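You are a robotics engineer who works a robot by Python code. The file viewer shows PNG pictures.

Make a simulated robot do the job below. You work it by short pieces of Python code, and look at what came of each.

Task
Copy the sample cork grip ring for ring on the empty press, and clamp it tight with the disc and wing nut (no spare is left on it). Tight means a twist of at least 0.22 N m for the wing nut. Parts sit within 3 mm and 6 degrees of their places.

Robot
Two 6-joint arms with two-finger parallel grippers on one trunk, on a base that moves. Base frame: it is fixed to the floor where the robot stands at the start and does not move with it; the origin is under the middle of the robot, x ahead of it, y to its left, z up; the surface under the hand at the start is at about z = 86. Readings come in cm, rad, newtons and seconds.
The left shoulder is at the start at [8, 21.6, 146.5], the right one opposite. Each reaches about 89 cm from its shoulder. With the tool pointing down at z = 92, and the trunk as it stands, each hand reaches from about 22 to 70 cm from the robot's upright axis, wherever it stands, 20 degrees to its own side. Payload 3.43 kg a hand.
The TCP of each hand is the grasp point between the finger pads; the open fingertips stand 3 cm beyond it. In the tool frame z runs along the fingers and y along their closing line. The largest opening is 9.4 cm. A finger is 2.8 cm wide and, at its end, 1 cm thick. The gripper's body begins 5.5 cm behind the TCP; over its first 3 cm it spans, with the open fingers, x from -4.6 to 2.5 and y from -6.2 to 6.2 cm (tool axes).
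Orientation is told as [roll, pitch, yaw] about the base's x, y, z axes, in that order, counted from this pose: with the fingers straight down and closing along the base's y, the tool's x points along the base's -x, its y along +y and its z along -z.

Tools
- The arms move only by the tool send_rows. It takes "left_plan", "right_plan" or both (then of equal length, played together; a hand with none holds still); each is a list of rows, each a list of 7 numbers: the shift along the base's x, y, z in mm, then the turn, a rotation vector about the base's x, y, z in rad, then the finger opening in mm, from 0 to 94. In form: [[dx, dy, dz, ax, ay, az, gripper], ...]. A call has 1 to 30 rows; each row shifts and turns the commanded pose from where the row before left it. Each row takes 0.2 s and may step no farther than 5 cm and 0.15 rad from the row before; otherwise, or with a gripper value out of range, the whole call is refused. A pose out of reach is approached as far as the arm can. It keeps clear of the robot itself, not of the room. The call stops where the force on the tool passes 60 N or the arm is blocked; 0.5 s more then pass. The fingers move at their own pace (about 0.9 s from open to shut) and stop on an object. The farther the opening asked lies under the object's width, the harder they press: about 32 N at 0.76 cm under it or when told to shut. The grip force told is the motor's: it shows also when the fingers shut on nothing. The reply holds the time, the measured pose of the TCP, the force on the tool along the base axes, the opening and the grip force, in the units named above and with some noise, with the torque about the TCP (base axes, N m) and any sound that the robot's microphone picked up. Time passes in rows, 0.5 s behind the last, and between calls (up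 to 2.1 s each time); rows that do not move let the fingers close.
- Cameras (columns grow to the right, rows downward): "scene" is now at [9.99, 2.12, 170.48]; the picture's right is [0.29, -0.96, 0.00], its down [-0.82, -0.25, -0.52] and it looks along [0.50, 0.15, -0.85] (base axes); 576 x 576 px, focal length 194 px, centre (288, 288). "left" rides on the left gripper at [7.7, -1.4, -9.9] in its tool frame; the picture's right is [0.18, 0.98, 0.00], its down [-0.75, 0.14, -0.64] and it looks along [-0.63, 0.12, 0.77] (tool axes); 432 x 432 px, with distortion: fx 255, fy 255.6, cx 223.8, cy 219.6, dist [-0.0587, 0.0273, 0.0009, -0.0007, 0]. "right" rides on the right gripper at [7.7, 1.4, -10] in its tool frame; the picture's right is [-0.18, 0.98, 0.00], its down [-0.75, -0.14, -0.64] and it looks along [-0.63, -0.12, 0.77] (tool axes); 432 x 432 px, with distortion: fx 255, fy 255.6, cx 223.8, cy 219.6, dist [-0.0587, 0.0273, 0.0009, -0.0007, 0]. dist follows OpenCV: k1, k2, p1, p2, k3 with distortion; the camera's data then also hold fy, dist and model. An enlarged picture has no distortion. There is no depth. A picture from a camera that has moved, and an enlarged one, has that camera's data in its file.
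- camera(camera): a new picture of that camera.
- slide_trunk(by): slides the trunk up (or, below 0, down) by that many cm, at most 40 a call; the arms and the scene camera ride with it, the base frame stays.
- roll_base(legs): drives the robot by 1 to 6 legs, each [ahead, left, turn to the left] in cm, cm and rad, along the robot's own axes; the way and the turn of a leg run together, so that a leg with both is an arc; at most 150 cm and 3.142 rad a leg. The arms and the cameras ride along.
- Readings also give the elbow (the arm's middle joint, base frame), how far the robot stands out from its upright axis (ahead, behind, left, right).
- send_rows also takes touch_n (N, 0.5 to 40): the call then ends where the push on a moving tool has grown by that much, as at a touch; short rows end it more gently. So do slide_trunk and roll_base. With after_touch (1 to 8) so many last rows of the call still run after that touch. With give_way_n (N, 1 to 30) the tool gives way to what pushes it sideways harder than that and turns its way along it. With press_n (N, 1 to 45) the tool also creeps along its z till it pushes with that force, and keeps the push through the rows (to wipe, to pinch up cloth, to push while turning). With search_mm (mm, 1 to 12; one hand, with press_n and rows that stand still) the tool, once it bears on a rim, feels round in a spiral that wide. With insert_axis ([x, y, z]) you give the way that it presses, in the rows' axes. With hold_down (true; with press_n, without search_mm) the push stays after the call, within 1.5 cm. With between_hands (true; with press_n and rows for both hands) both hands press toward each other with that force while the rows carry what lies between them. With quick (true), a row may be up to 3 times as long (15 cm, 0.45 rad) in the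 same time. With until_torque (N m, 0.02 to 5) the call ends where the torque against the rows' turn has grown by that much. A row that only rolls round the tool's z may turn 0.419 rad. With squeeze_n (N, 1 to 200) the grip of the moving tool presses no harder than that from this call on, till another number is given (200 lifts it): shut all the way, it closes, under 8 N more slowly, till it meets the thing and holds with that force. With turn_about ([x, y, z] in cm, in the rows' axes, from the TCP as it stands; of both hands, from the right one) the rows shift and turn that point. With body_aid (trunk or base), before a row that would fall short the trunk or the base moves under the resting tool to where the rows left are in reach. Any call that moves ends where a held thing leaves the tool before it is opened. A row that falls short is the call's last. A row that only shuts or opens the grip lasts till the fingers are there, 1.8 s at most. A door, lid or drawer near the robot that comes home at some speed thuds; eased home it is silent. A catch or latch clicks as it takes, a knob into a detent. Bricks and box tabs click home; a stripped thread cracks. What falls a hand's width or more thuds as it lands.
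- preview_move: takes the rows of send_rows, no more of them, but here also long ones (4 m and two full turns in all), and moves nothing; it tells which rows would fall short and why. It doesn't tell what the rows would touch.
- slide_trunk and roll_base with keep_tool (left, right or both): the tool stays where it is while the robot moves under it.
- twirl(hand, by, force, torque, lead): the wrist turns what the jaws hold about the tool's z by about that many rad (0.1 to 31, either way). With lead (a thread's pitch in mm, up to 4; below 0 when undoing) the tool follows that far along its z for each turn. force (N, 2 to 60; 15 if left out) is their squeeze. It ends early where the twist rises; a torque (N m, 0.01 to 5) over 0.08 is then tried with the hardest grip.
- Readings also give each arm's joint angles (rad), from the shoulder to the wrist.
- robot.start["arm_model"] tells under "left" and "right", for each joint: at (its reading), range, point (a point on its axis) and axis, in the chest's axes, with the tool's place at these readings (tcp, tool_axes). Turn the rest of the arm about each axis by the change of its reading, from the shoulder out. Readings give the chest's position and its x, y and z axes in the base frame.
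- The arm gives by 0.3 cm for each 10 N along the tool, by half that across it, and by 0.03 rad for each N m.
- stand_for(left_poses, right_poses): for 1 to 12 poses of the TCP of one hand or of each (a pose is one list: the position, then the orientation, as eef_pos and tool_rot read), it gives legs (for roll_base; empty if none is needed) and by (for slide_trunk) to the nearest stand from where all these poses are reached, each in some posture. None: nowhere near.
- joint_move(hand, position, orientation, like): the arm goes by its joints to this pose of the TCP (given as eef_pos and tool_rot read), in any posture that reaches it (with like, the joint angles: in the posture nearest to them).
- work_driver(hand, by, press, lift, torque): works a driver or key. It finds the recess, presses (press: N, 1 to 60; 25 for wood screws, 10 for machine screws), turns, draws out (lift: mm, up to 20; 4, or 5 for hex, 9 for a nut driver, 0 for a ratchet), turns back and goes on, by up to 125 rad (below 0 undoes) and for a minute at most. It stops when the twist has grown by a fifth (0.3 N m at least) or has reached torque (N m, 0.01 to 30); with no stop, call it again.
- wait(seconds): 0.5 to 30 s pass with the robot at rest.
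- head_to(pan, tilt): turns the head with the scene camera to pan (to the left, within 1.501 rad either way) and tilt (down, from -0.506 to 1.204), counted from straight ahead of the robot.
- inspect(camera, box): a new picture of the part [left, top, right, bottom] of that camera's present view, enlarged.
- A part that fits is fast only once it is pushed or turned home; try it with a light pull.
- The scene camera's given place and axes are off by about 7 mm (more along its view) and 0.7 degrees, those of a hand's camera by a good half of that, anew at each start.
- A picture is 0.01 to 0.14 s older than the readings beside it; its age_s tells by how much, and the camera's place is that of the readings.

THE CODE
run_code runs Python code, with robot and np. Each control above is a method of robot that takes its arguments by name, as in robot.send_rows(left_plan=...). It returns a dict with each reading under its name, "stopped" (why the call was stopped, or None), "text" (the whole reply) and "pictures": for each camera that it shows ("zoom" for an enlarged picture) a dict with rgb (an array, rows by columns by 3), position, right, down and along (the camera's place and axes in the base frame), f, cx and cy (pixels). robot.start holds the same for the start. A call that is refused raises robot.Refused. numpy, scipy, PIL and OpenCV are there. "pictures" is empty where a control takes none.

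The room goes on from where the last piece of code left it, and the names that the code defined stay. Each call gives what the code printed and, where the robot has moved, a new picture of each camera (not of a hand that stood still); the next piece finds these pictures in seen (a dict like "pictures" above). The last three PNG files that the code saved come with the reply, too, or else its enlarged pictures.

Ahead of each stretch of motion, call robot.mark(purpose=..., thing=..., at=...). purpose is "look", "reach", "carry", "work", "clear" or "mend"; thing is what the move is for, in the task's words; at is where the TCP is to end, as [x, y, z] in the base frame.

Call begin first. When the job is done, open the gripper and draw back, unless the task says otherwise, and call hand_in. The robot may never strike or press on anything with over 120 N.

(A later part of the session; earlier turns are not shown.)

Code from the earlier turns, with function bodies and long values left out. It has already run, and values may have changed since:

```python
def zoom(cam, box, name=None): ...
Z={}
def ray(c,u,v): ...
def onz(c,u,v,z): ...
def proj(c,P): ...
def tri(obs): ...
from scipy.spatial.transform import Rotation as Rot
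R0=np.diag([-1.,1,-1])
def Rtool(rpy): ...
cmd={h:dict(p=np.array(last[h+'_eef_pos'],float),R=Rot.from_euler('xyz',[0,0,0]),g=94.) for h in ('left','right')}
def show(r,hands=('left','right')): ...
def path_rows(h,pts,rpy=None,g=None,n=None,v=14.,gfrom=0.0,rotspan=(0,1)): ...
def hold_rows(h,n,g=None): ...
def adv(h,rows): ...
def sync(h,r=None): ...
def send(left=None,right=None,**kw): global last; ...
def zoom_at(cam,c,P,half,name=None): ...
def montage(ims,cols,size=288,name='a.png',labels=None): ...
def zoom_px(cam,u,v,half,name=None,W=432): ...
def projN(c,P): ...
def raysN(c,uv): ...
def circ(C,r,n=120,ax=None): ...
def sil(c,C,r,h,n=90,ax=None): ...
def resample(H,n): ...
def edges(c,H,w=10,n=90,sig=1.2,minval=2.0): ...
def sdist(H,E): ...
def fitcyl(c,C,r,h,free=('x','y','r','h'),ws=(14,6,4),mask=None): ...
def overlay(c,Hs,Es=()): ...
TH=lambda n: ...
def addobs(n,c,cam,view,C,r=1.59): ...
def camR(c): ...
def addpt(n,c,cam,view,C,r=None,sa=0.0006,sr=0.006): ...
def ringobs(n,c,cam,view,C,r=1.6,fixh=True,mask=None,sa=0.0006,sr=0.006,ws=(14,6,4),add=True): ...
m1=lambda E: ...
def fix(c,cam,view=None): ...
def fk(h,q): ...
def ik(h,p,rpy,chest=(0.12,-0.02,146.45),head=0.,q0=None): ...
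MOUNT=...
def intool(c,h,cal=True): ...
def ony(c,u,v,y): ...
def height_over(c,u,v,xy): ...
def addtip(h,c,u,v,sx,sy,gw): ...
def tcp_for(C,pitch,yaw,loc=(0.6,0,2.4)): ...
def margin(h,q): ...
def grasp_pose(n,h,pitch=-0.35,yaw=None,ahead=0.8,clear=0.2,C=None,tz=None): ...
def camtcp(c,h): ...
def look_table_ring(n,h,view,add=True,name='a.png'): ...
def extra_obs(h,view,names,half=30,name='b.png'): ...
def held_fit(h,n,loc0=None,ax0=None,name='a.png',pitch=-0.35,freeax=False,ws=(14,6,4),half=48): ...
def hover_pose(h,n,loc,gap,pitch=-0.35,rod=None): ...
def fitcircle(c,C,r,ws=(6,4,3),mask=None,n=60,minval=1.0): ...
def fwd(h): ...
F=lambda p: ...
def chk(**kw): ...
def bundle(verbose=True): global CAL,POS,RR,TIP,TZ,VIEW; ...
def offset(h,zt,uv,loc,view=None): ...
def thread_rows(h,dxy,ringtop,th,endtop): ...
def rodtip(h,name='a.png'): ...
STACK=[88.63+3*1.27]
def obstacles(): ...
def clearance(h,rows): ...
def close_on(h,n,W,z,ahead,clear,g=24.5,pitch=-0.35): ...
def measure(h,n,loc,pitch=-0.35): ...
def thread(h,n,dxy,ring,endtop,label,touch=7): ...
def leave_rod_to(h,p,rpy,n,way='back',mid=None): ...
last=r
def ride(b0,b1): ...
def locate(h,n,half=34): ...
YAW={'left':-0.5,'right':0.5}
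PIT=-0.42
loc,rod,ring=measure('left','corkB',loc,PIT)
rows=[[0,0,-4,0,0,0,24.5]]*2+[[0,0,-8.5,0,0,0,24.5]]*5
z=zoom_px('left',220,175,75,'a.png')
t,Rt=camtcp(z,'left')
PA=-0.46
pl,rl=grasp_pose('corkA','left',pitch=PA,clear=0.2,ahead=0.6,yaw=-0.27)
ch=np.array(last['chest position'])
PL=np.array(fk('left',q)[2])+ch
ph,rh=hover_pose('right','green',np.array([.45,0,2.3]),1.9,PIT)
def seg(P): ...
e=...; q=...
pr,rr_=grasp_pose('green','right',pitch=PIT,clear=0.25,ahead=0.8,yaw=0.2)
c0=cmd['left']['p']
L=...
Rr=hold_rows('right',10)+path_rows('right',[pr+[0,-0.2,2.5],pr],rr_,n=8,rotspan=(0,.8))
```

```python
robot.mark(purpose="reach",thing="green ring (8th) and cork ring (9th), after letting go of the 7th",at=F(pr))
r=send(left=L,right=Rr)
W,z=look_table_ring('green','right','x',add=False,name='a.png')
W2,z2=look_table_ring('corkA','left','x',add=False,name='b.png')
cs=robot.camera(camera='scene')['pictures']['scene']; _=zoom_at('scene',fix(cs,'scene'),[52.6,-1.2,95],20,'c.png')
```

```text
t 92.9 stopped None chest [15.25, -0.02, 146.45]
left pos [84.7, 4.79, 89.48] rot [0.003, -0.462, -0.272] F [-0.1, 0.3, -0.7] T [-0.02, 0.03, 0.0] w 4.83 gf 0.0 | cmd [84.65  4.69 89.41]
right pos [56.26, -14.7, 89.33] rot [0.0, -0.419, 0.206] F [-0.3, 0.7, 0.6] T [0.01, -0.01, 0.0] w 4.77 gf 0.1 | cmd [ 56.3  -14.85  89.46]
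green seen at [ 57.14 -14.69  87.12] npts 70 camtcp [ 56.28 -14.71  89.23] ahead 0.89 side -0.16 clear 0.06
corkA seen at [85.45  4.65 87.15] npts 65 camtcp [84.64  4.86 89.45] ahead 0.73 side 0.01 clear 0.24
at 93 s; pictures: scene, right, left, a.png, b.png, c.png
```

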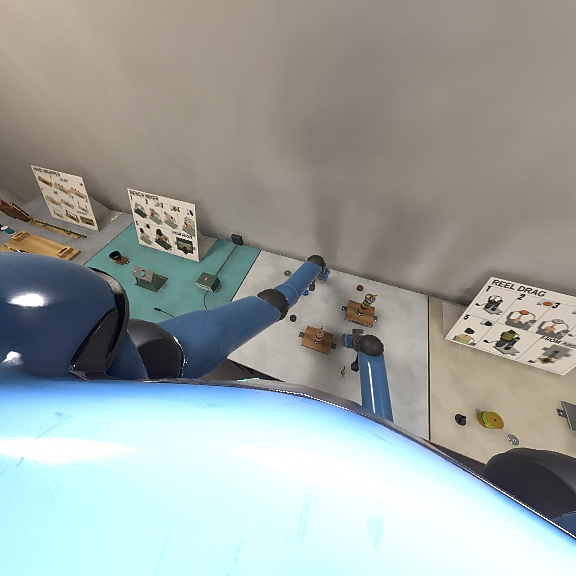

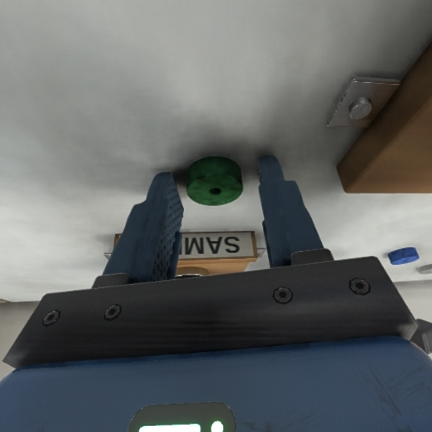

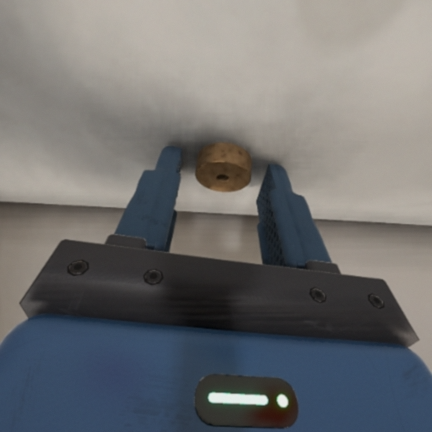

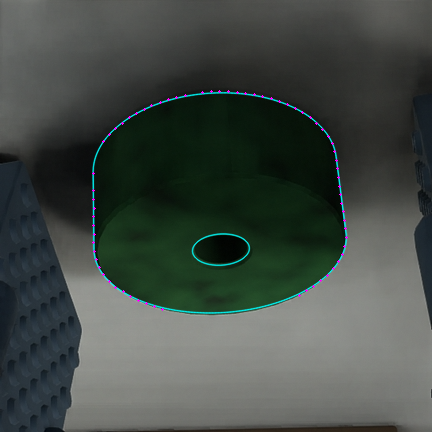

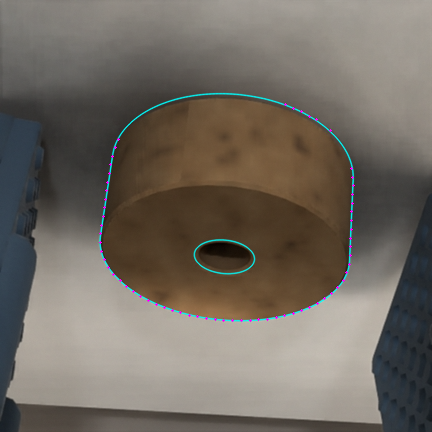

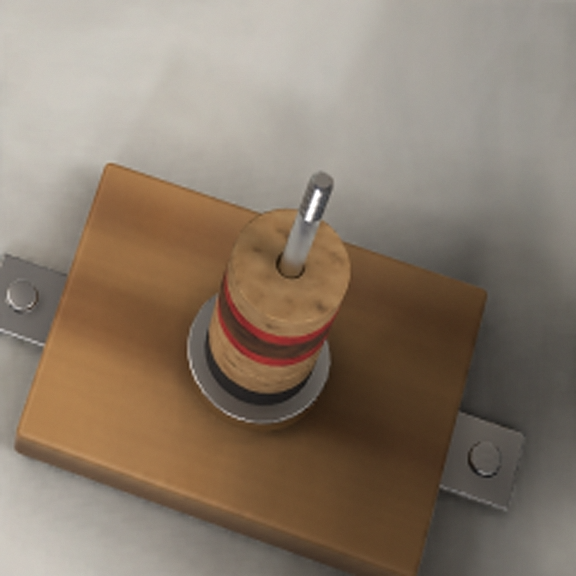

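```python
YAW['right']=0.3
robot.mark(purpose="reach",thing="green ring (8th)",at=F(cmd['right']['p']))
loc=close_on('right','green',W,z,0.8,0.15,pitch=PIT)
assert 2.9<last['right_grip_width']<3.25
p,rpy=hover_pose('right','green',loc,2.0,PIT); c0=cmd['right']['p']
Rr=path_rows('right',[c0+[-0.1,0.1,4],p+[1.6,-6,-1.0],p],rpy,n=10,rotspan=(.15,1))
chk(right=Rr); o=clearance('right',Rr); assert o.min()>1.3
robot.mark(purpose="carry",thing="green ring (8th) to the press rod",at=F(p))
r=send(right=Rr)
loc,rod,ring=measure('right','green',loc,PIT)
```

```text
nudge [ 1.21 -1.34  0.89]
t 94.0 stopped None chest [15.26, -0.02, 146.45]
right pos [56.33, -14.87, 89.49] rot [0.0, -0.418, 0.206] F [-0.6, 0.7, -0.4] T [-0.01, 0.0, 0.02] w 3.03 gf 22.9 | cmd [ 56.42 -14.98  89.55]
held green top centre in tool [0.12 0.   2.36] tilt deg [] inliers 83 / 84
preview: every row is in reach
clearance fingers [3.7 3.8 4.5 6.3 6.6 4.4 2.4 1.7 1.9 2.3] 
 body [ 6.5  6.5  6.8  6.6  6.5  7.4  9.  10.  10.4 10.6] 
 cam [ 8.1  9.   9.6  9.8  9.6 10.3 11.4 12.1 12.5 12.6]
t 96.4 stopped None chest [15.27, -0.0, 146.45]
right pos [51.56, -1.25, 108.21] rot [-0.006, -0.423, 0.304] F [-0.3, 0.7, -0.6] T [0.03, 0.03, 0.0] w 3.04 gf 19.8 | cmd [ 51.77  -1.44 108.15]
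held green top centre in tool [0.1  0.   2.38] tilt deg [] inliers 83 / 85
tip radius 0.201
camtcp [ 51.69  -1.13 108.2 ] rod [ 52.66  -1.15 102.67] ring [ 52.54  -0.88 105.99] offset [ 0.12 -0.27 -3.32]
at 96 s; pictures: scene, right, c.png, b.png, a.png
```

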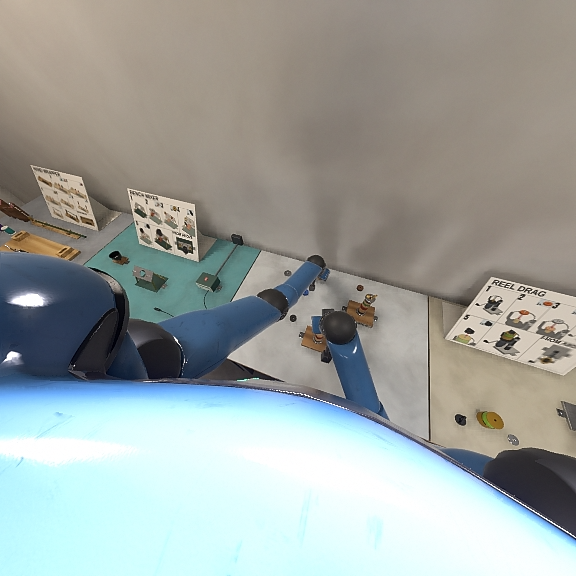

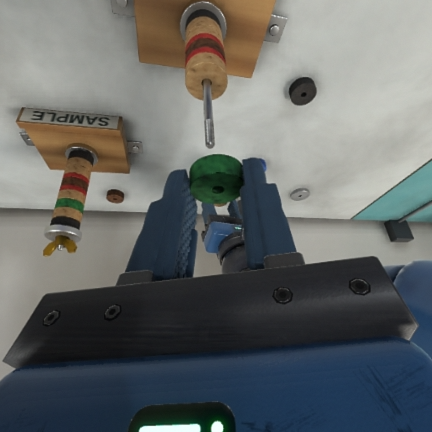

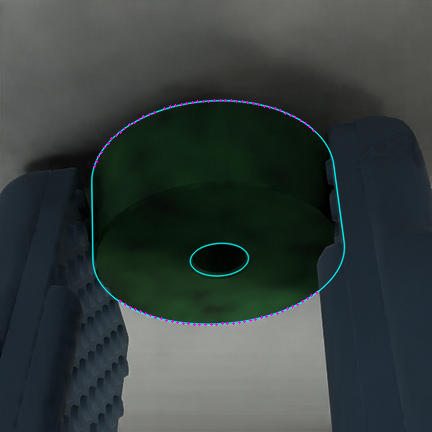

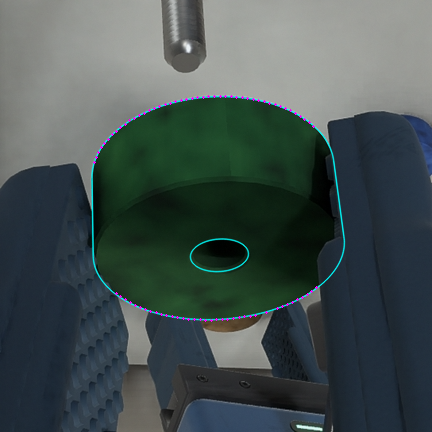

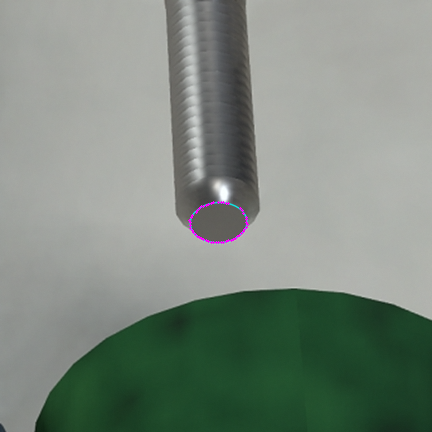

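```python
r=thread('right','green',(0.11,-0.25),ring,97.85,"green ring (8th)",touch=9)
```

```text
t 100.4 stopped None chest [15.26, -0.02, 146.45]
right pos [51.77, -1.6, 100.07] rot [-0.006, -0.423, 0.302] F [-0.4, 0.6, 0.4] T [0.02, 0.01, 0.03] w 3.04 gf 19.6 | cmd [ 51.88  -1.69 100.01]
camtcp [ 51.79  -1.43 100.04] ring top [52.64 -1.17 97.83]
at 100 s; pictures: scene, right, a.png
```

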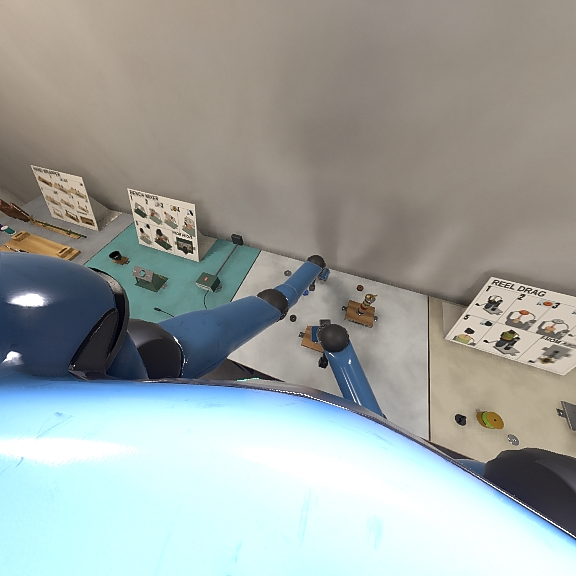

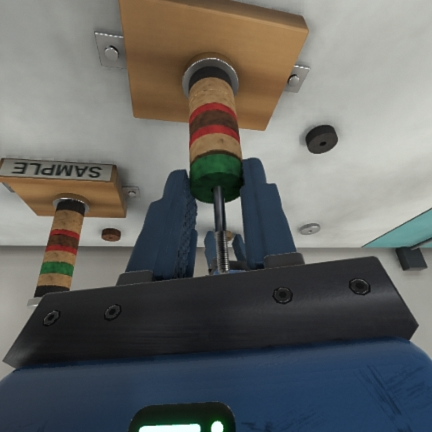

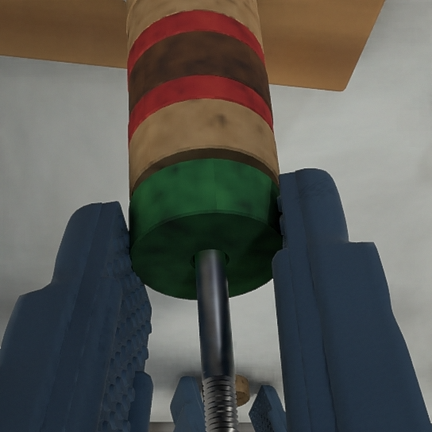

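```python
A=fix(Z['r1n'],'right','r1'); B=fix(Z['nut2'],'right')
cs=robot.camera(camera='scene')['pictures']['scene']
pts=dict(hole=((218,213),(213,217)),nearTopOuter=((246,138),(287,123)),nearLowOuter=((243,97),(279,73)),nearTopInner=((238,177),(266,176)),farTopOuter=((199,361),(179,391)),farTopInner=((205,328),(196,353)))
NP={}
for k,(a,b) in pts.items(): NP[k],e=tri([(A,*a),(B,*b)]); print(k,NP[k],e)
d=NP['farTopOuter']-NP['nearTopOuter']; print(np.linalg.norm(d),np.degrees(np.arctan2(d[1],d[0])))
for bx,by,dz in ((15,0,4),(5,0,4),(0,0,4),(0,0,0),(-5,0,0),(-8,0,0),(-10,0,0),(-3,0,4)):
    o=[]
    for P in ([52.6,-1.2,108],[52.6,-1.2,106.3],[52.6,-1.2,104.5],[42.85,-14,89.6]):
        q,e=ik('right',P,[0,0,1.5],(bx+.12,by,146.45+dz)); o.append('%.2f/%.2f'%(margin('right',q),q[3]) if e<.05 else 'X%.1f'%e)
    print(bx,by,dz,o)
```

```text
hole [ 42.86 -13.69  86.93] [np.float64(0.03), np.float64(0.03)]
nearTopOuter [ 40.86 -13.58  88.01] [np.float64(0.04), np.float64(0.04)]
nearLowOuter [ 40.63 -13.61  87.42] [np.float64(0.04), np.float64(0.04)]
nearTopInner [ 41.54 -13.61  87.95] [np.float64(0.06), np.float64(0.06)]
farTopOuter [ 44.86 -13.82  87.92] [np.float64(0.02), np.float64(0.02)]
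farTopInner [ 44.08 -13.82  88.07] [np.float64(0.02), np.float64(0.02)]
4.0074815930464425 -3.4918600363540104
15 0 4 ['X2.8', 'X1.6', 'X0.3', '0.49/1.91']
5 0 4 ['X1.1', '0.00/1.71', '0.06/1.67', '0.44/1.69']
0 0 4 ['0.02/1.56', '0.07/1.52', '0.12/1.49', '0.45/1.55']
0 0 0 ['X2.3', 'X1.1', '0.01/1.57', '0.32/1.69']
-5 0 0 ['0.00/1.42', '0.04/1.39', '0.09/1.36', '0.35/1.52']
-8 0 0 ['0.06/1.27', '0.11/1.24', '0.16/1.20', '0.38/1.41']
-10 0 0 ['0.11/1.17', '0.16/1.13', '0.21/1.09', '0.40/1.33']
-3 0 4 ['0.07/1.44', '0.12/1.40', '0.17/1.36', '0.46/1.45']
at 100 s; pictures: none, as the robot has not moved
```

```python
STACK[0]+=1.27
f=fwd('left'); d=(f*0.15+[0,0,-0.1])*10
robot.mark(purpose="reach",thing="cork ring (9th); the right hand lets go of the green ring",at=F(cmd['left']['p']+d/10))
r=send(left=[F(d)+[0,0,0,36],[0,0,0,0,0,0,24.5]],right=hold_rows('right',2,48))
t,Rt=camtcp(z2,'left'); loc0=Rt.T@(W2-t-d/10); loc0[1]=0
loc,ax,_=held_fit('left','corkA',loc0,name='c.png',pitch=PA)
assert 2.9<r['left_grip_width']<3.25 and r['right_grip_width']>4
p,rpy=hover_pose('left','corkA',loc,1.9,PA); c0=cmd['left']['p']
L=path_rows('left',[c0+[-0.4,0,4],[70,2.5,103],p+[4,0.9,-0.3],p],rpy,n=18,rotspan=(.15,1))
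c1=cmd['right']['p']; f=fwd('right'); NY=np.pi/2-0.061
Rr=path_rows('right',[c1-f*3+[0,0,.6],c1-f*6+[0,-2,.8],[43.5,-12,99.5],[42.9,-18,96]],[0,0,NY],g=60,n=18,rotspan=(.2,1),gfrom=.3)
chk(left=L,right=Rr); o=clearance('left',L); o2=clearance('right',Rr)
def boxpts(h,p,R):
    cy=MOUNT[h]['position'][1]; B=[(-1.4,1.4,-4.4,4.4,-5.5,3),(-4.6,2.5,-6.2,6.2,-8.5,-5.5),(-7,4,-6,6,-26,-8.5),(2.5,11,cy-3,cy+3,-14,-7.5)]
    P=np.vstack([np.array(np.meshgrid(np.linspace(b[0],b[1],4),np.linspace(b[2],b[3],4),np.linspace(b[4],b[5],5))).reshape(3,-1).T for b in B])
    return P@(R.as_matrix()@R0).T+p
def handgap(L,Rr):
    s={h:[cmd[h]['p'].copy(),cmd[h]['R']] for h in cmd}; out=[]
    for a,b in zip(L,Rr):
        for h,w in (('left',a),('right',b)): s[h]=[s[h][0]+np.array(w[:3])/10,Rot.from_rotvec(w[3:6])*s[h][1]]
        out.append(np.linalg.norm(boxpts('left',*s['left'])[:,None]-boxpts('right',*s['right'])[None],axis=2).min())
    print('hand gap',np.round(out,1)); return min(out)
hg=handgap(L,Rr)
```

```text
t 101.3 stopped None chest [15.24, -0.02, 146.45]
left pos [84.74, 4.52, 89.26] rot [0.002, -0.461, -0.274] F [-0.3, 0.1, 0.7] T [-0.05, 0.0, -0.01] w 3.07 gf 25.1 | cmd [84.8   4.65 89.31]
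right pos [51.78, -1.6, 100.04] rot [-0.006, -0.423, 0.302] F [0.3, 0.9, -0.1] T [-0.03, 0.03, 0.03] w 4.82 gf 0.0 | cmd [ 51.88  -1.69 100.01]
held corkA top centre in tool [0.2  0.01 2.3 ] tilt deg [] inliers 79 / 79
preview: every row is in reach
clearance fingers [19.6 19.6 19.5 19.3 18.7 17.8 16.5 14.9 13.6 11.8  9.5  7.2  5.   3.3
  2.1  1.7  1.8  2.2] 
 body [16.5 16.5 16.5 16.4 16.  15.1 14.2 13.2 10.7  9.2  8.2  7.7  7.7  8.1
  8.7  9.4  9.9 10.3] 
 cam [13.6 13.9 14.3 14.8 14.6 13.  10.9  8.5  6.2  5.1  5.1  6.1  7.7  9.3
 10.5 11.4 12.  12.3]
clearance fingers [ 0.6  0.6  0.7  0.9  1.3  2.3  3.3  4.7  6.2  8.   9.8 10.5 10.5 10.5
 10.6 10.7 10.8 10.8] 
 body [ 3.1  3.3  3.8  4.3  4.9  5.5  6.3  7.2  8.2  9.2 10.1 10.8 10.9 10.8
 10.7 10.5 10.5 10.5] 
 cam [ 6.7  7.   7.7  8.6  9.7 10.9 12.2 13.5 14.8 16.1 17.3 18.3 19.  19.6
 20.  20.2 20.3 20.4]
hand gap [14.7 15.3 16.1 17.1 17.6 17.  15.  12.9 11.5 11.1 10.9  9.7  8.8  7.7
  6.5  5.4  4.9  4.7]
at 101 s; pictures: scene, right, left, c.png
```

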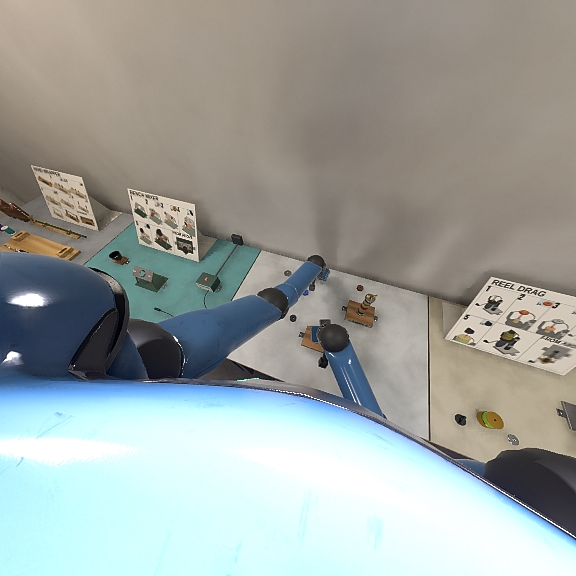

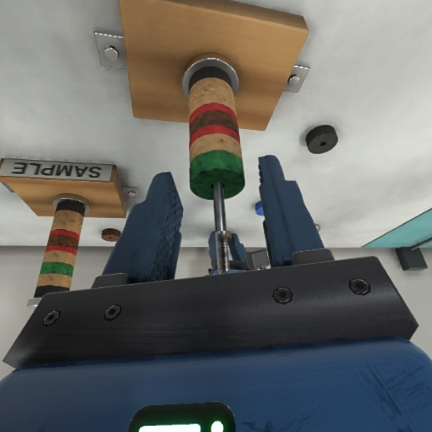

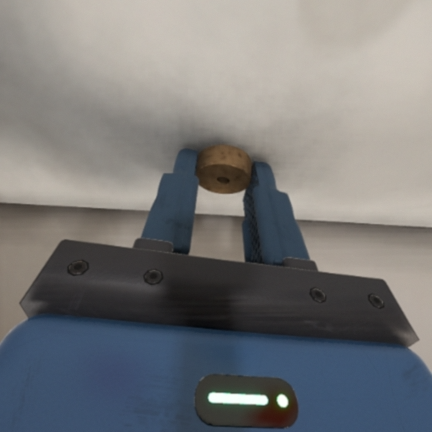

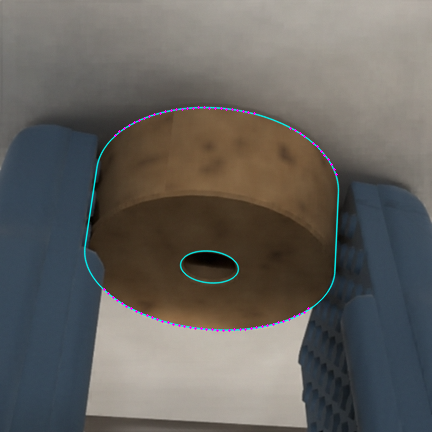

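```python
Rr=path_rows('right',[c1-f*3+[0,0,.6],c1-f*6+[0,-2,.8],[43.5,-12,99.5],[42.9,-19.5,96]],[0,0,NY],g=60,n=16,rotspan=(.2,1),gfrom=.3); Rr+=[[0,0,0,0,0,0,60]]*2
try: chk(left=L,right=Rr)
except AssertionError as e:
    Rr=path_rows('right',[c1-f*3+[0,0,.6],c1-f*6+[0,-2,.8],[43.5,-12,99.5],[42.9,-19.5,96]],[0,0,NY],g=60,n=18,rotspan=(.2,1),gfrom=.3); chk(left=L,right=Rr)
robot.mark(purpose="carry",thing="cork ring (9th) to the press rod",at=F(p))
r=send(left=L,right=Rr)
loc,rod,ring=measure('left','corkA',loc,PA)
cr=robot.camera(camera='right')['pictures']['right']; Z['nut3']=zoom_at('right',fix(cr,'right'),NP['hole'],36,'c.png')
```

```text
preview: every row is in reach
t 105.2 stopped None chest [15.23, -0.02, 146.45]
left pos [51.73, -0.74, 108.02] rot [0.001, -0.465, -0.5] F [0.0, -1.1, -0.7] T [-0.03, -0.02, -0.01] w 3.07 gf 25.3 | cmd [ 51.84  -0.78 107.99]
right pos [42.73, -19.31, 96.02] rot [0.0, 0.0, 1.513] F [0.2, -0.2, -0.8] T [0.02, 0.02, 0.01] w 6.03 gf 0.0 | cmd [ 42.9 -19.5  96. ]
held corkA top centre in tool [0.2  0.   2.28] tilt deg [] inliers 81 / 83
tip radius 0.202
camtcp [ 51.79  -0.61 108.13] rod [ 52.76  -1.14 102.67] ring [ 52.53  -1.   105.99] offset [ 0.23 -0.14 -3.32]
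at 105 s; pictures: scene, right, left, b.png, a.png, c.png
```

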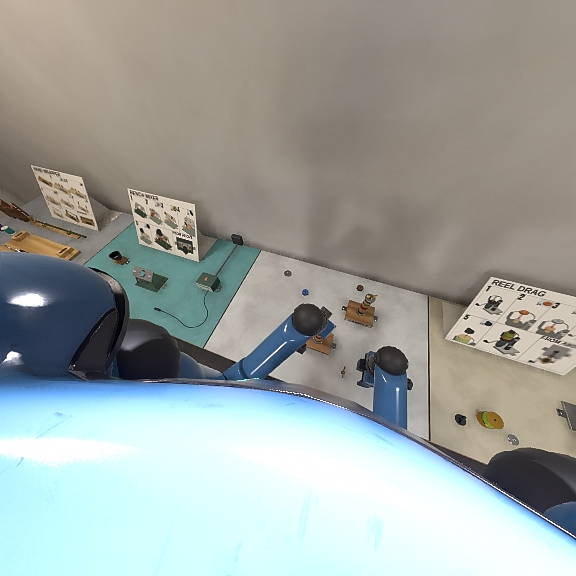

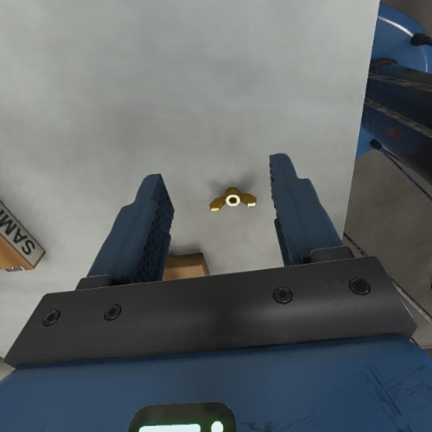

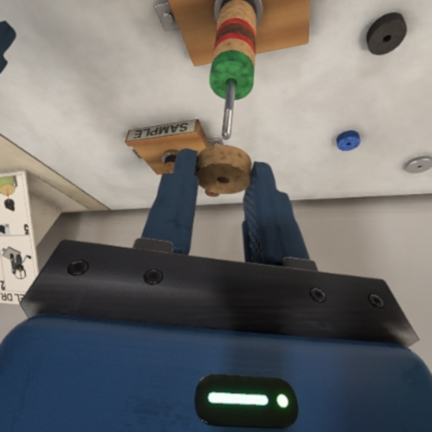

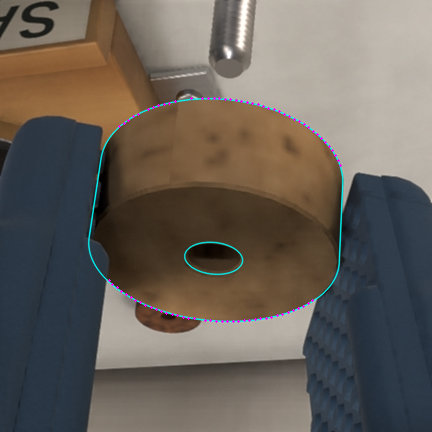

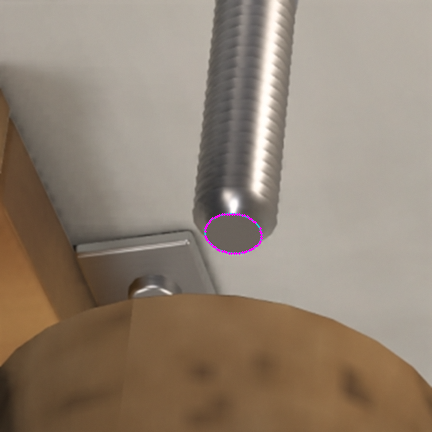

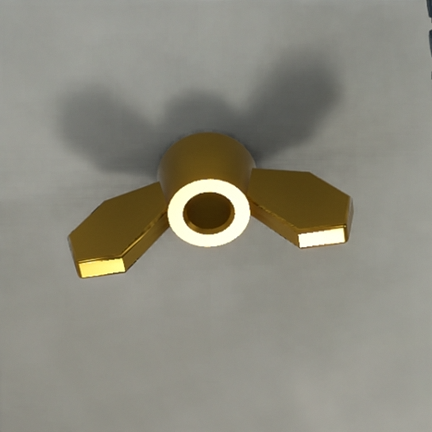

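```python
r=thread('left','corkA',(0.17,-0.11),ring,99.1,"cork ring (9th)",touch=9)
```

```text
t 108.7 stopped None chest [15.19, 0.01, 146.45]
left pos [52.02, -1.07, 101.09] rot [0.001, -0.465, -0.5] F [-0.8, 2.2, 0.0] T [0.04, 0.02, -0.02] w 3.07 gf 25.2 | cmd [ 52.01  -0.89 101.1 ]
camtcp [ 51.79  -0.92 101.11] ring top [52.53 -1.32 98.97]
at 109 s; pictures: scene, left, a.png
```

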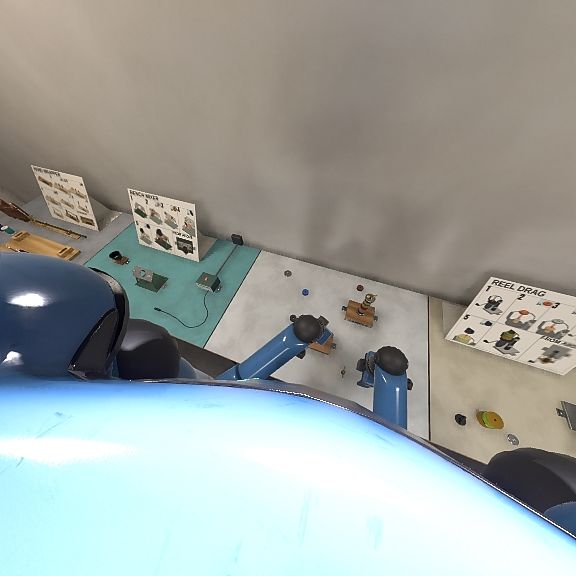

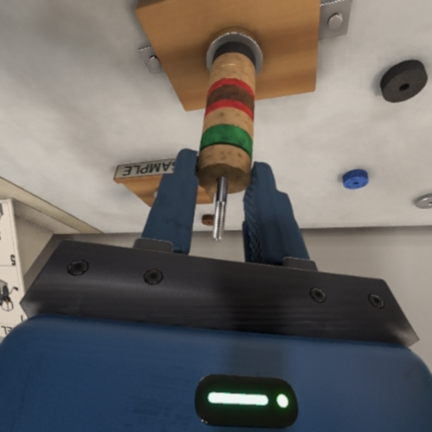

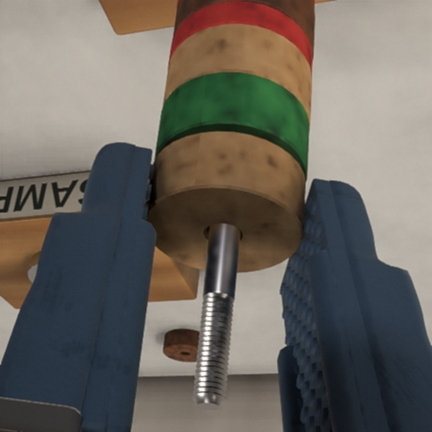

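```python
Z['thread']=zoom_px('left',219,218,30,'c.png')
STACK[0]+=1.27
p,rpy=grasp_pose('blackA','left',pitch=PIT,clear=0.22,ahead=0.7,yaw=-0.35); print(p)
c0=cmd['left']['p']; cmd['left']['g']=48
L=[[0,0,0,0,0,0,48]]+path_rows('left',[c0+[0.05,0,3],c0+[0.9,1.2,6],[56,7.5,104.5],p+[-0.5,-0.7,6],p+[-0.05,-0.05,1.8],p],rpy,n=13,rotspan=(.3,.85))
chk(left=L); o=clearance('left',L); assert o.min()>0.5
robot.mark(purpose="reach",thing="black ring (10th), after letting go of the cork ring",at=F(p))
r=send(left=L)
W,z=look_table_ring('blackA','left','x',add=False,name='a.png')
```

```text
[58.62 11.9  89.43]
preview: every row is in reach
clearance fingers [0.8 0.8 0.8 1.8 1.  0.5 1.5 4.  5.2 5.6 3.5 2.5 2.4 2.5] 
 body [4.1 4.2 5.  6.5 8.4 8.8 8.  7.1 6.4 6.3 6.1 6.3 6.5 6.2] 
 cam [ 7.1  7.2  7.7  8.9 10.5 10.9 10.6 10.2  9.7  9.2  9.   9.   8.6  8.2]
t 112.4 stopped None chest [15.24, -0.02, 146.45]
left pos [58.46, 11.91, 89.45] rot [0.003, -0.418, -0.353] F [-0.9, -0.1, 0.5] T [0.0, 0.02, -0.02] w 4.81 gf 0.1 | cmd [58.62 11.9  89.43]
blackA seen at [59.44 11.62 87.03] npts 67 camtcp [58.46 11.9  89.37] ahead 1.06 side 0.07 clear 0.28
at 112 s; pictures: scene, left, c.png, a.png
```

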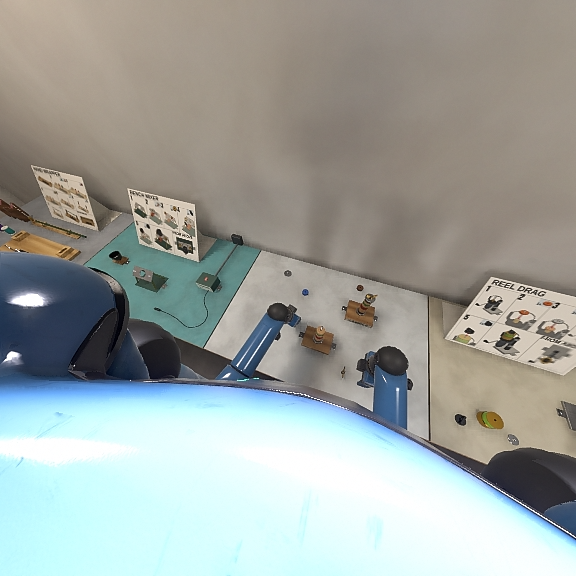

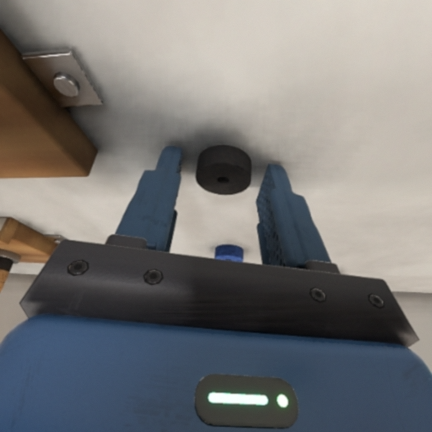

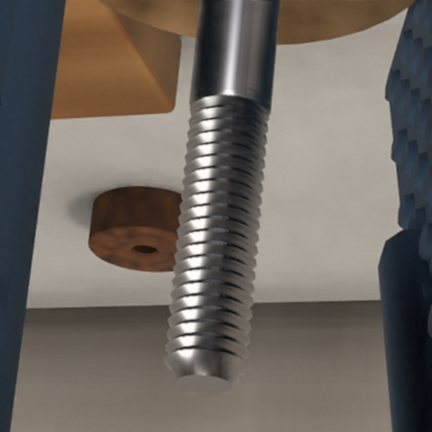

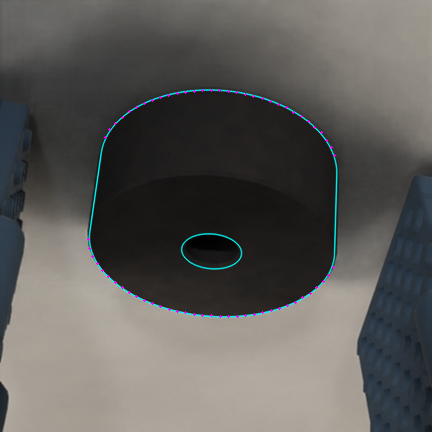

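```python
robot.mark(purpose="reach",thing="black ring (10th)",at=F(cmd['left']['p']))
loc=close_on('left','blackA',W,z,0.8,0.22,pitch=PIT)
assert 2.9<last['left_grip_width']<3.25
p,rpy=hover_pose('left','blackA',loc,1.9,PIT); c0=cmd['left']['p']
L=path_rows('left',[c0+[-0.1,-0.1,4],p+[3,6,-1.0],p],rpy,n=10,rotspan=(.15,1))
chk(left=L); o=clearance('left',L); assert o.min()>1.3
robot.mark(purpose="carry",thing="black ring (10th) to the press rod",at=F(p))
r=send(left=L)
loc,rod,ring=measure('left','blackA',loc,PIT)
```

```text
nudge [ 2.67 -0.23 -0.63]
t 113.2 stopped None chest [15.23, -0.02, 146.45]
left pos [58.65, 11.68, 89.36] rot [0.005, -0.42, -0.353] F [0.5, -0.2, -0.3] T [-0.03, 0.01, -0.03] w 3.03 gf 21.9 | cmd [58.89 11.88 89.37]
held blackA top centre in tool [0.38 0.01 2.27] tilt deg [] inliers 75 / 75
preview: every row is in reach
clearance fingers [3.4 3.4 4.  6.  5.9 4.6 2.5 1.6 1.8 2.1] 
 body [ 6.4  6.6  6.5  6.6  6.6  7.5  8.9  9.8 10.3 10.4] 
 cam [ 8.3  9.1  9.1  9.3  9.6 10.3 11.3 11.9 12.3 12.4]
t 115.6 stopped None chest [15.24, -0.04, 146.45]
left pos [52.1, -0.92, 108.09] rot [0.006, -0.423, -0.499] F [0.0, 0.3, 0.1] T [0.01, -0.01, 0.04] w 3.03 gf 22.4 | cmd [ 52.08  -0.92 108.07]
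held blackA top centre in tool [0.37 0.01 2.29] tilt deg [] inliers 75 / 75
tip radius 0.203
camtcp [ 51.99  -0.87 108.16] rod [ 52.67  -1.25 102.67] ring [ 52.53  -1.14 105.92] offset [ 0.14 -0.11 -3.25]
at 116 s; pictures: scene, left, c.png, b.png, a.png
```

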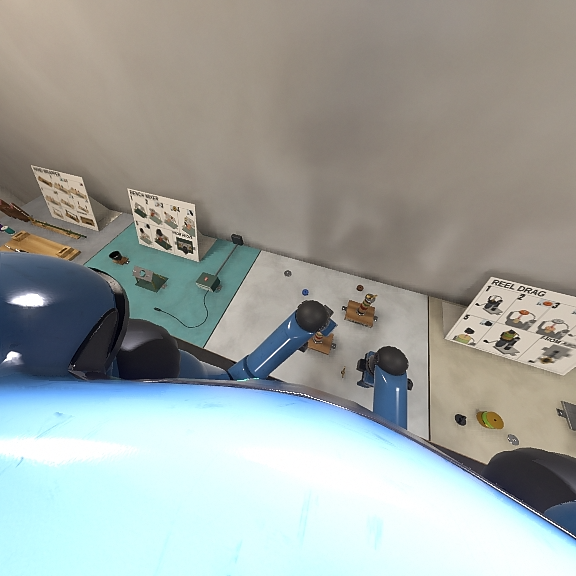

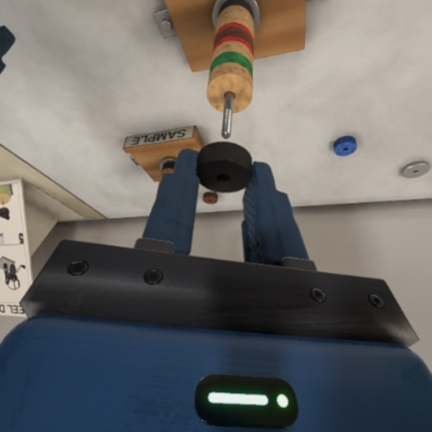

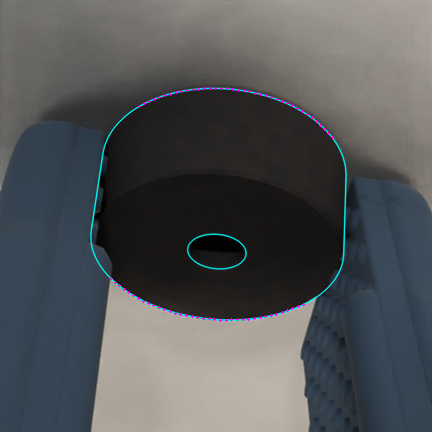

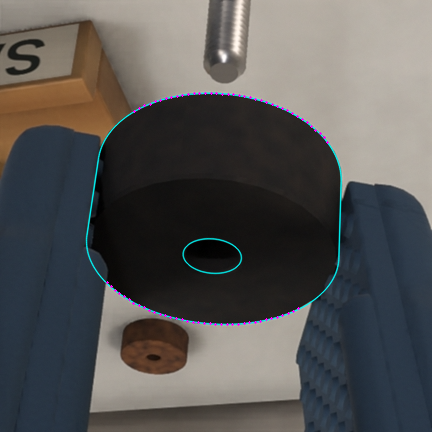

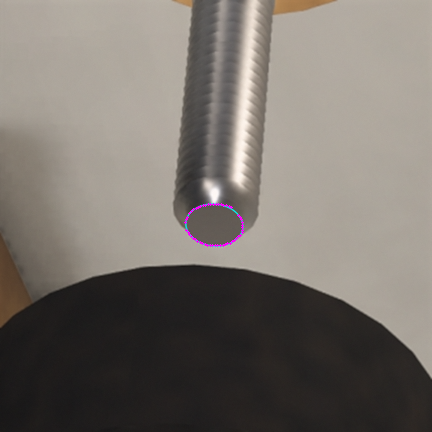

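```python
r=thread('left','blackA',(0.06,-0.06),ring,100.4,"black ring (10th)",touch=9)
```

```text
t 118.5 stopped None chest [15.24, -0.02, 146.45]
left pos [52.15, -1.05, 102.53] rot [0.005, -0.422, -0.499] F [0.4, 0.5, 0.1] T [0.0, -0.01, 0.0] w 3.03 gf 22.0 | cmd [ 52.14  -0.98 102.55]
camtcp [ 52.13  -0.89 102.74] ring top [ 52.67  -1.16 100.5 ]
at 119 s; pictures: scene, left, a.png
```

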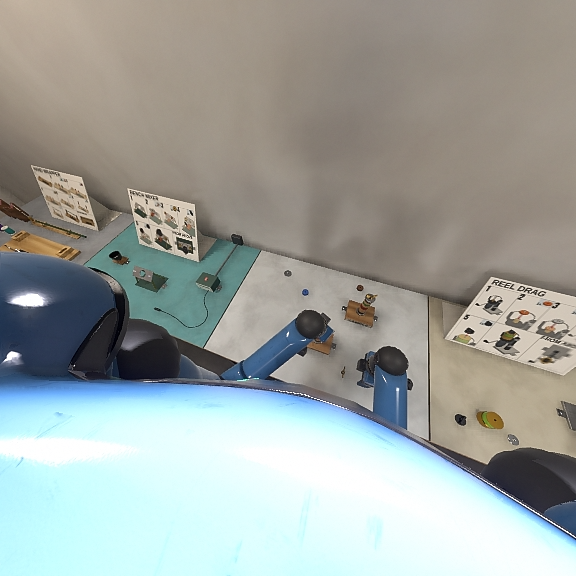

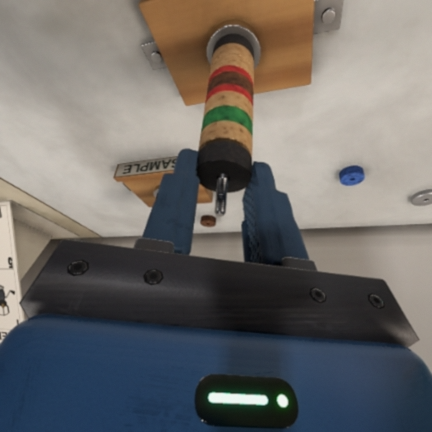

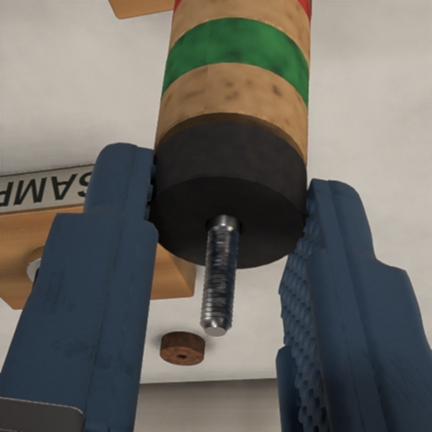

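```python
STACK[0]+=1.27
print(ik('left',hover_pose('left','disc',np.array([.85,0,2.65]),2.3,-0.35)[0],[0,-0.35,-.5],last['chest position']))
p,rpy=grasp_pose('disc','left',pitch=-0.35,clear=0.25,ahead=0.3,yaw=-0.08); print(p)
c0=cmd['left']['p']; cmd['left']['g']=58
L=[[0,0,0,0,0,0,58]]+path_rows('left',[c0+[0.1,0,2.5],c0+[2,1,5],[66,9.5,104],p+[-2.2,-1.5,5],p+[-0.1,-0.1,1.8],p],rpy,n=17,rotspan=(.25,.85))
chk(left=L); o=clearance('left',L); assert o.min()>0.5
robot.mark(purpose="reach",thing="disc, after letting go of the black ring",at=F(p))
r=send(left=L)
z=zoom_px('left',223,162,52,'a.png')
print(projN(fix(z,'left'),POS['disc']))
cs=robot.camera(camera='scene')['pictures']['scene']; _=zoom_at('scene',fix(cs,'scene'),[52.6,-1.2,95],20,'c.png')
```

```text
(array([-0.7 , -0.01,  0.  ,  2.27, -0.07, -1.92,  0.16]), np.float64(3.3614312934649707e-12))
[82.97 21.45 89.45]
preview: every row is in reach
clearance fingers [ 1.3  1.3  1.3  2.1  1.5  1.8  2.9  5.6  9.1 12.7 16.  18.1 20.6 22.8
 24.6 25.7 25.8 25.7] 
 body [ 5.3  5.4  6.2  7.5  8.8  8.5  7.7  7.8  9.2 11.9 14.7 17.2 19.9 22.1
 22.8 23.4 23.  22.8] 
 cam [ 7.9  8.   8.6  9.7 10.8 10.4  9.8  9.8 10.6 12.1 13.4 15.4 17.6 17.9
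 18.4 18.9 18.7 18.6]
t 123.1 stopped None chest [15.25, -0.02, 146.45]
left pos [82.89, 21.49, 89.53] rot [-0.001, -0.35, -0.08] F [-0.5, -0.2, -0.1] T [0.03, 0.0, 0.05] w 5.82 gf 0.1 | cmd [82.97 21.45 89.45]
[[217.4  235.88]]
at 123 s; pictures: scene, left, a.png, c.png
```

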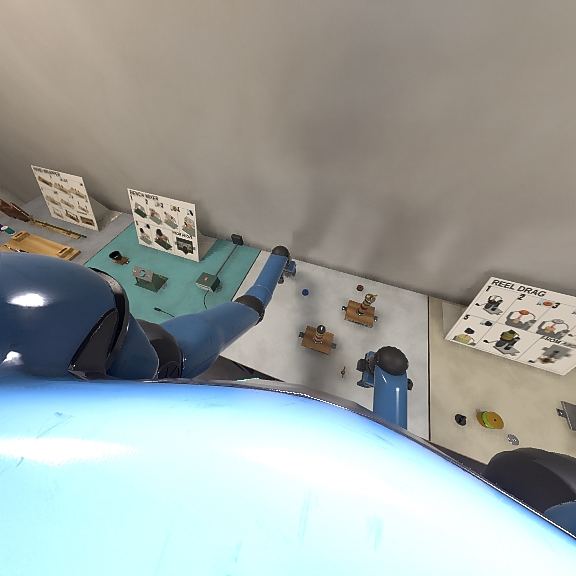

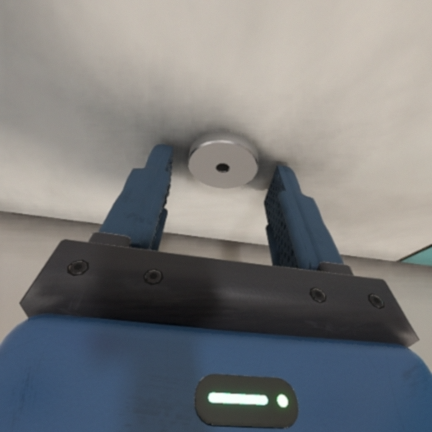

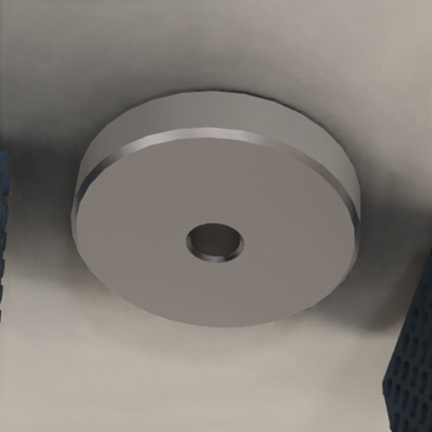

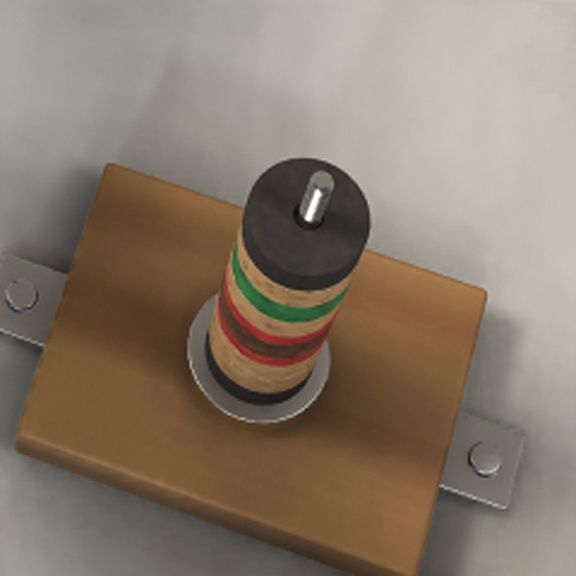

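```python
zf=fix(z,'left')
for h_ in (0.6,0.7,0.8):
    C=onz(zf,215.5,242.5,TZ+h_); print(h_,C,'r bottom front',np.linalg.norm((onz(zf,218,90.5,TZ+0.05)-C)[:2]),'top front',np.linalg.norm((onz(zf,215,137.5,TZ+h_)-C)[:2]),'far',np.linalg.norm((onz(zf,218,327,TZ+h_)-C)[:2]),'sides',np.linalg.norm((onz(zf,71,222,TZ+h_-.08)-C)[:2]),np.linalg.norm((onz(zf,361,235,TZ+h_-.08)-C)[:2]))
t,Rt=camtcp(z,'left'); corner=t+Rt@np.array([1.38,0,3.0]); print(t,corner)
```

```text
0.6 [83.19 21.44 86.51] r bottom front 2.210318019893873 top front 1.9451630399578368 far 1.9655006206605097 sides 2.058726389589745 2.045923852731064
0.7 [83.08 21.44 86.61] r bottom front 2.0978654064934066 top front 1.9257965020031371 far 1.9459315965797261 sides 2.0383601271660847 2.0255729289960405
0.8 [82.97 21.43 86.71] r bottom front 1.9854355445906522 top front 1.9064299640484514 far 1.926362572498943 sides 2.017994260867161 2.005222394216417
[82.69 21.53 89.57] [82.42 21.55 86.27]
at 123 s; pictures: none, as the robot has not moved
```

```python
TH=lambda n: 0.635 if n[:3]=='red' else (0.8 if n=='disc' else 1.27)
W=onz(zf,215.5,242.5,TZ+0.8); d=np.array([0.5,-0.8,-2.3])
robot.mark(purpose="reach",thing="disc",at=F(cmd['left']['p']+d/10))
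r=send(left=[F(d)+[0,0,0,46],[0,0,0,0,0,0,32]])
loc=Rt.T@(W-t-d/10); loc[1]=0; print(loc)
zd0=zoom_px('left',223,162,52,'c.png'); print(projN(intool(zd0,'left'),loc),camtcp(zd0,'left')[0])
assert 3.7<last['left_grip_width']<4.1
p,rpy=hover_pose('left','disc',loc,2.25,-0.35); c0=cmd['left']['p']
L=path_rows('left',[c0+[-0.4,-0.2,4],[68,10.5,103.5],p+[4,3,-0.4],p],rpy,n=17,rotspan=(.15,1))
chk(left=L); o=clearance('left',L); assert o.min()>1.3
robot.mark(purpose="carry",thing="disc to the press rod",at=F(p))
r=send(left=L)
zd1=zoom_px('left',223,162,52,'b.png'); zt,uv=rodtip('left'); print(camtcp(zt,'left')[0],offset('left',zt,uv,loc))
```

```text
t 124.5 stopped None chest [15.24, -0.03, 146.45]
left pos [83.15, 21.45, 89.36] rot [0.0, -0.35, -0.081] F [0.1, 0.0, 1.8] T [-0.01, 0.02, 0.03] w 3.85 gf 28.0 | cmd [83.02 21.37 89.22]
[0.68 0.   2.54]
[[220.3  253.41]] [83.02 21.42 89.37]
preview: every row is in reach
clearance fingers [26.4 26.5 26.8 26.8 25.5 23.2 20.3 17.5 14.8 11.5  8.4  5.9  3.3  2.1
  2.   2.1  2.4] 
 body [22.8 23.1 23.6 24.1 23.9 21.8 18.7 15.5 12.7 10.4  8.9  8.6  8.7  9.4
 10.  10.4 10.6] 
 cam [18.6 18.7 19.1 19.6 19.5 18.9 16.  13.3 11.5 10.4 10.1 10.1 10.6 11.3
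 11.9 12.4 12.6]
t 128.4 stopped None chest [15.25, -0.03, 146.45]
left pos [52.62, -1.14, 108.34] rot [0.001, -0.353, -0.505] F [-0.1, -0.4, 0.3] T [0.05, 0.03, 0.0] w 3.85 gf 28.2 | cmd [ 52.39  -1.07 108.34]
tip radius 0.194
[ 52.37  -1.24 108.3 ] (array([ 52.21,  -0.78, 102.67]), array([ 52.58,  -1.34, 105.68]))
at 128 s; pictures: scene, left, c.png, b.png, a.png
```

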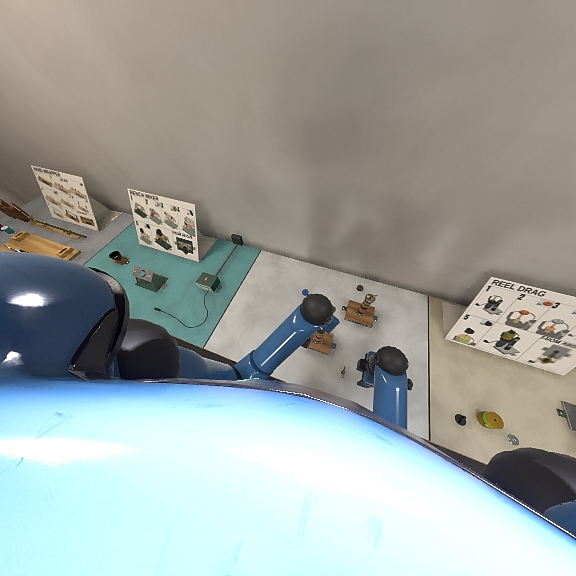

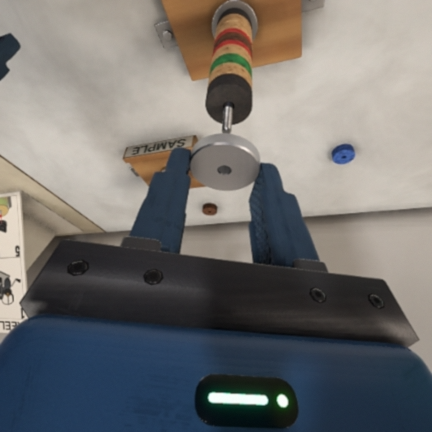

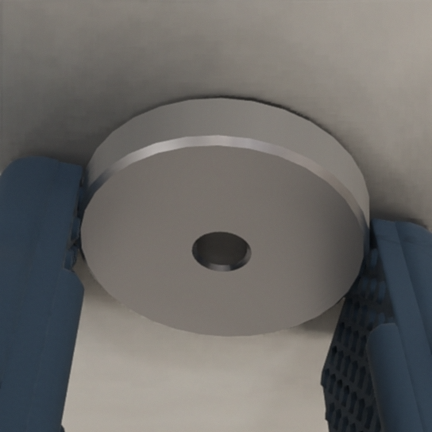

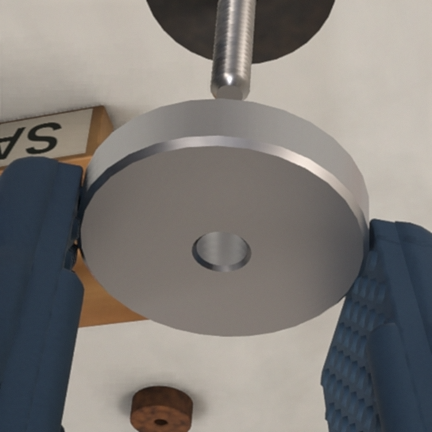

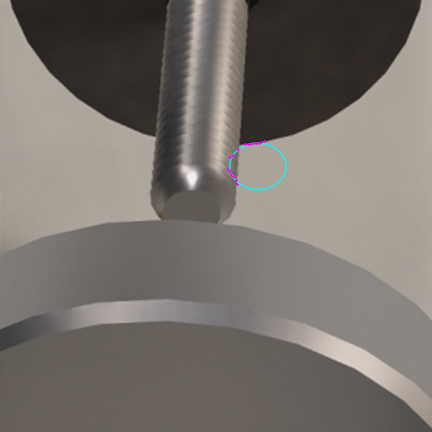

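```python
zf=fix(zt,'left'); Ct,rt,o=fitcircle(zf,onz(zf,192,213.5,POS['rodtop'][2]),0.2,ws=(2,2),mask=lambda E:E[:,1]<216); print(Ct,rt,onz(zf,192,213.5,POS['rodtop'][2]))
ct=intool(zd1,'left'); up=Rtool([0,-0.35,0]).T@[0,0,1]; p_,d_=ray(ct,222,251.5)
loc=p_+d_*(-2.66-p_@up)/(d_@up); print(loc)
o2=overlay(zd1,[projN(ct,circ(loc,1.915,ax=up)),projN(ct,circ(loc,0.4,ax=up))]); montage([o,o2],2,648)
rod,ring=offset('left',zt,(192,213.5),loc); print(rod,ring,rod-ring)
```

```text
[ 52.47  -1.34 102.67] 0.1994504451003886 [ 52.47  -1.34 102.67]
[0.7  0.02 2.58]
[ 52.47  -1.34 102.67] [ 52.59  -1.33 105.64] [-0.12 -0.02 -2.97]
at 128 s; pictures: a.png
```

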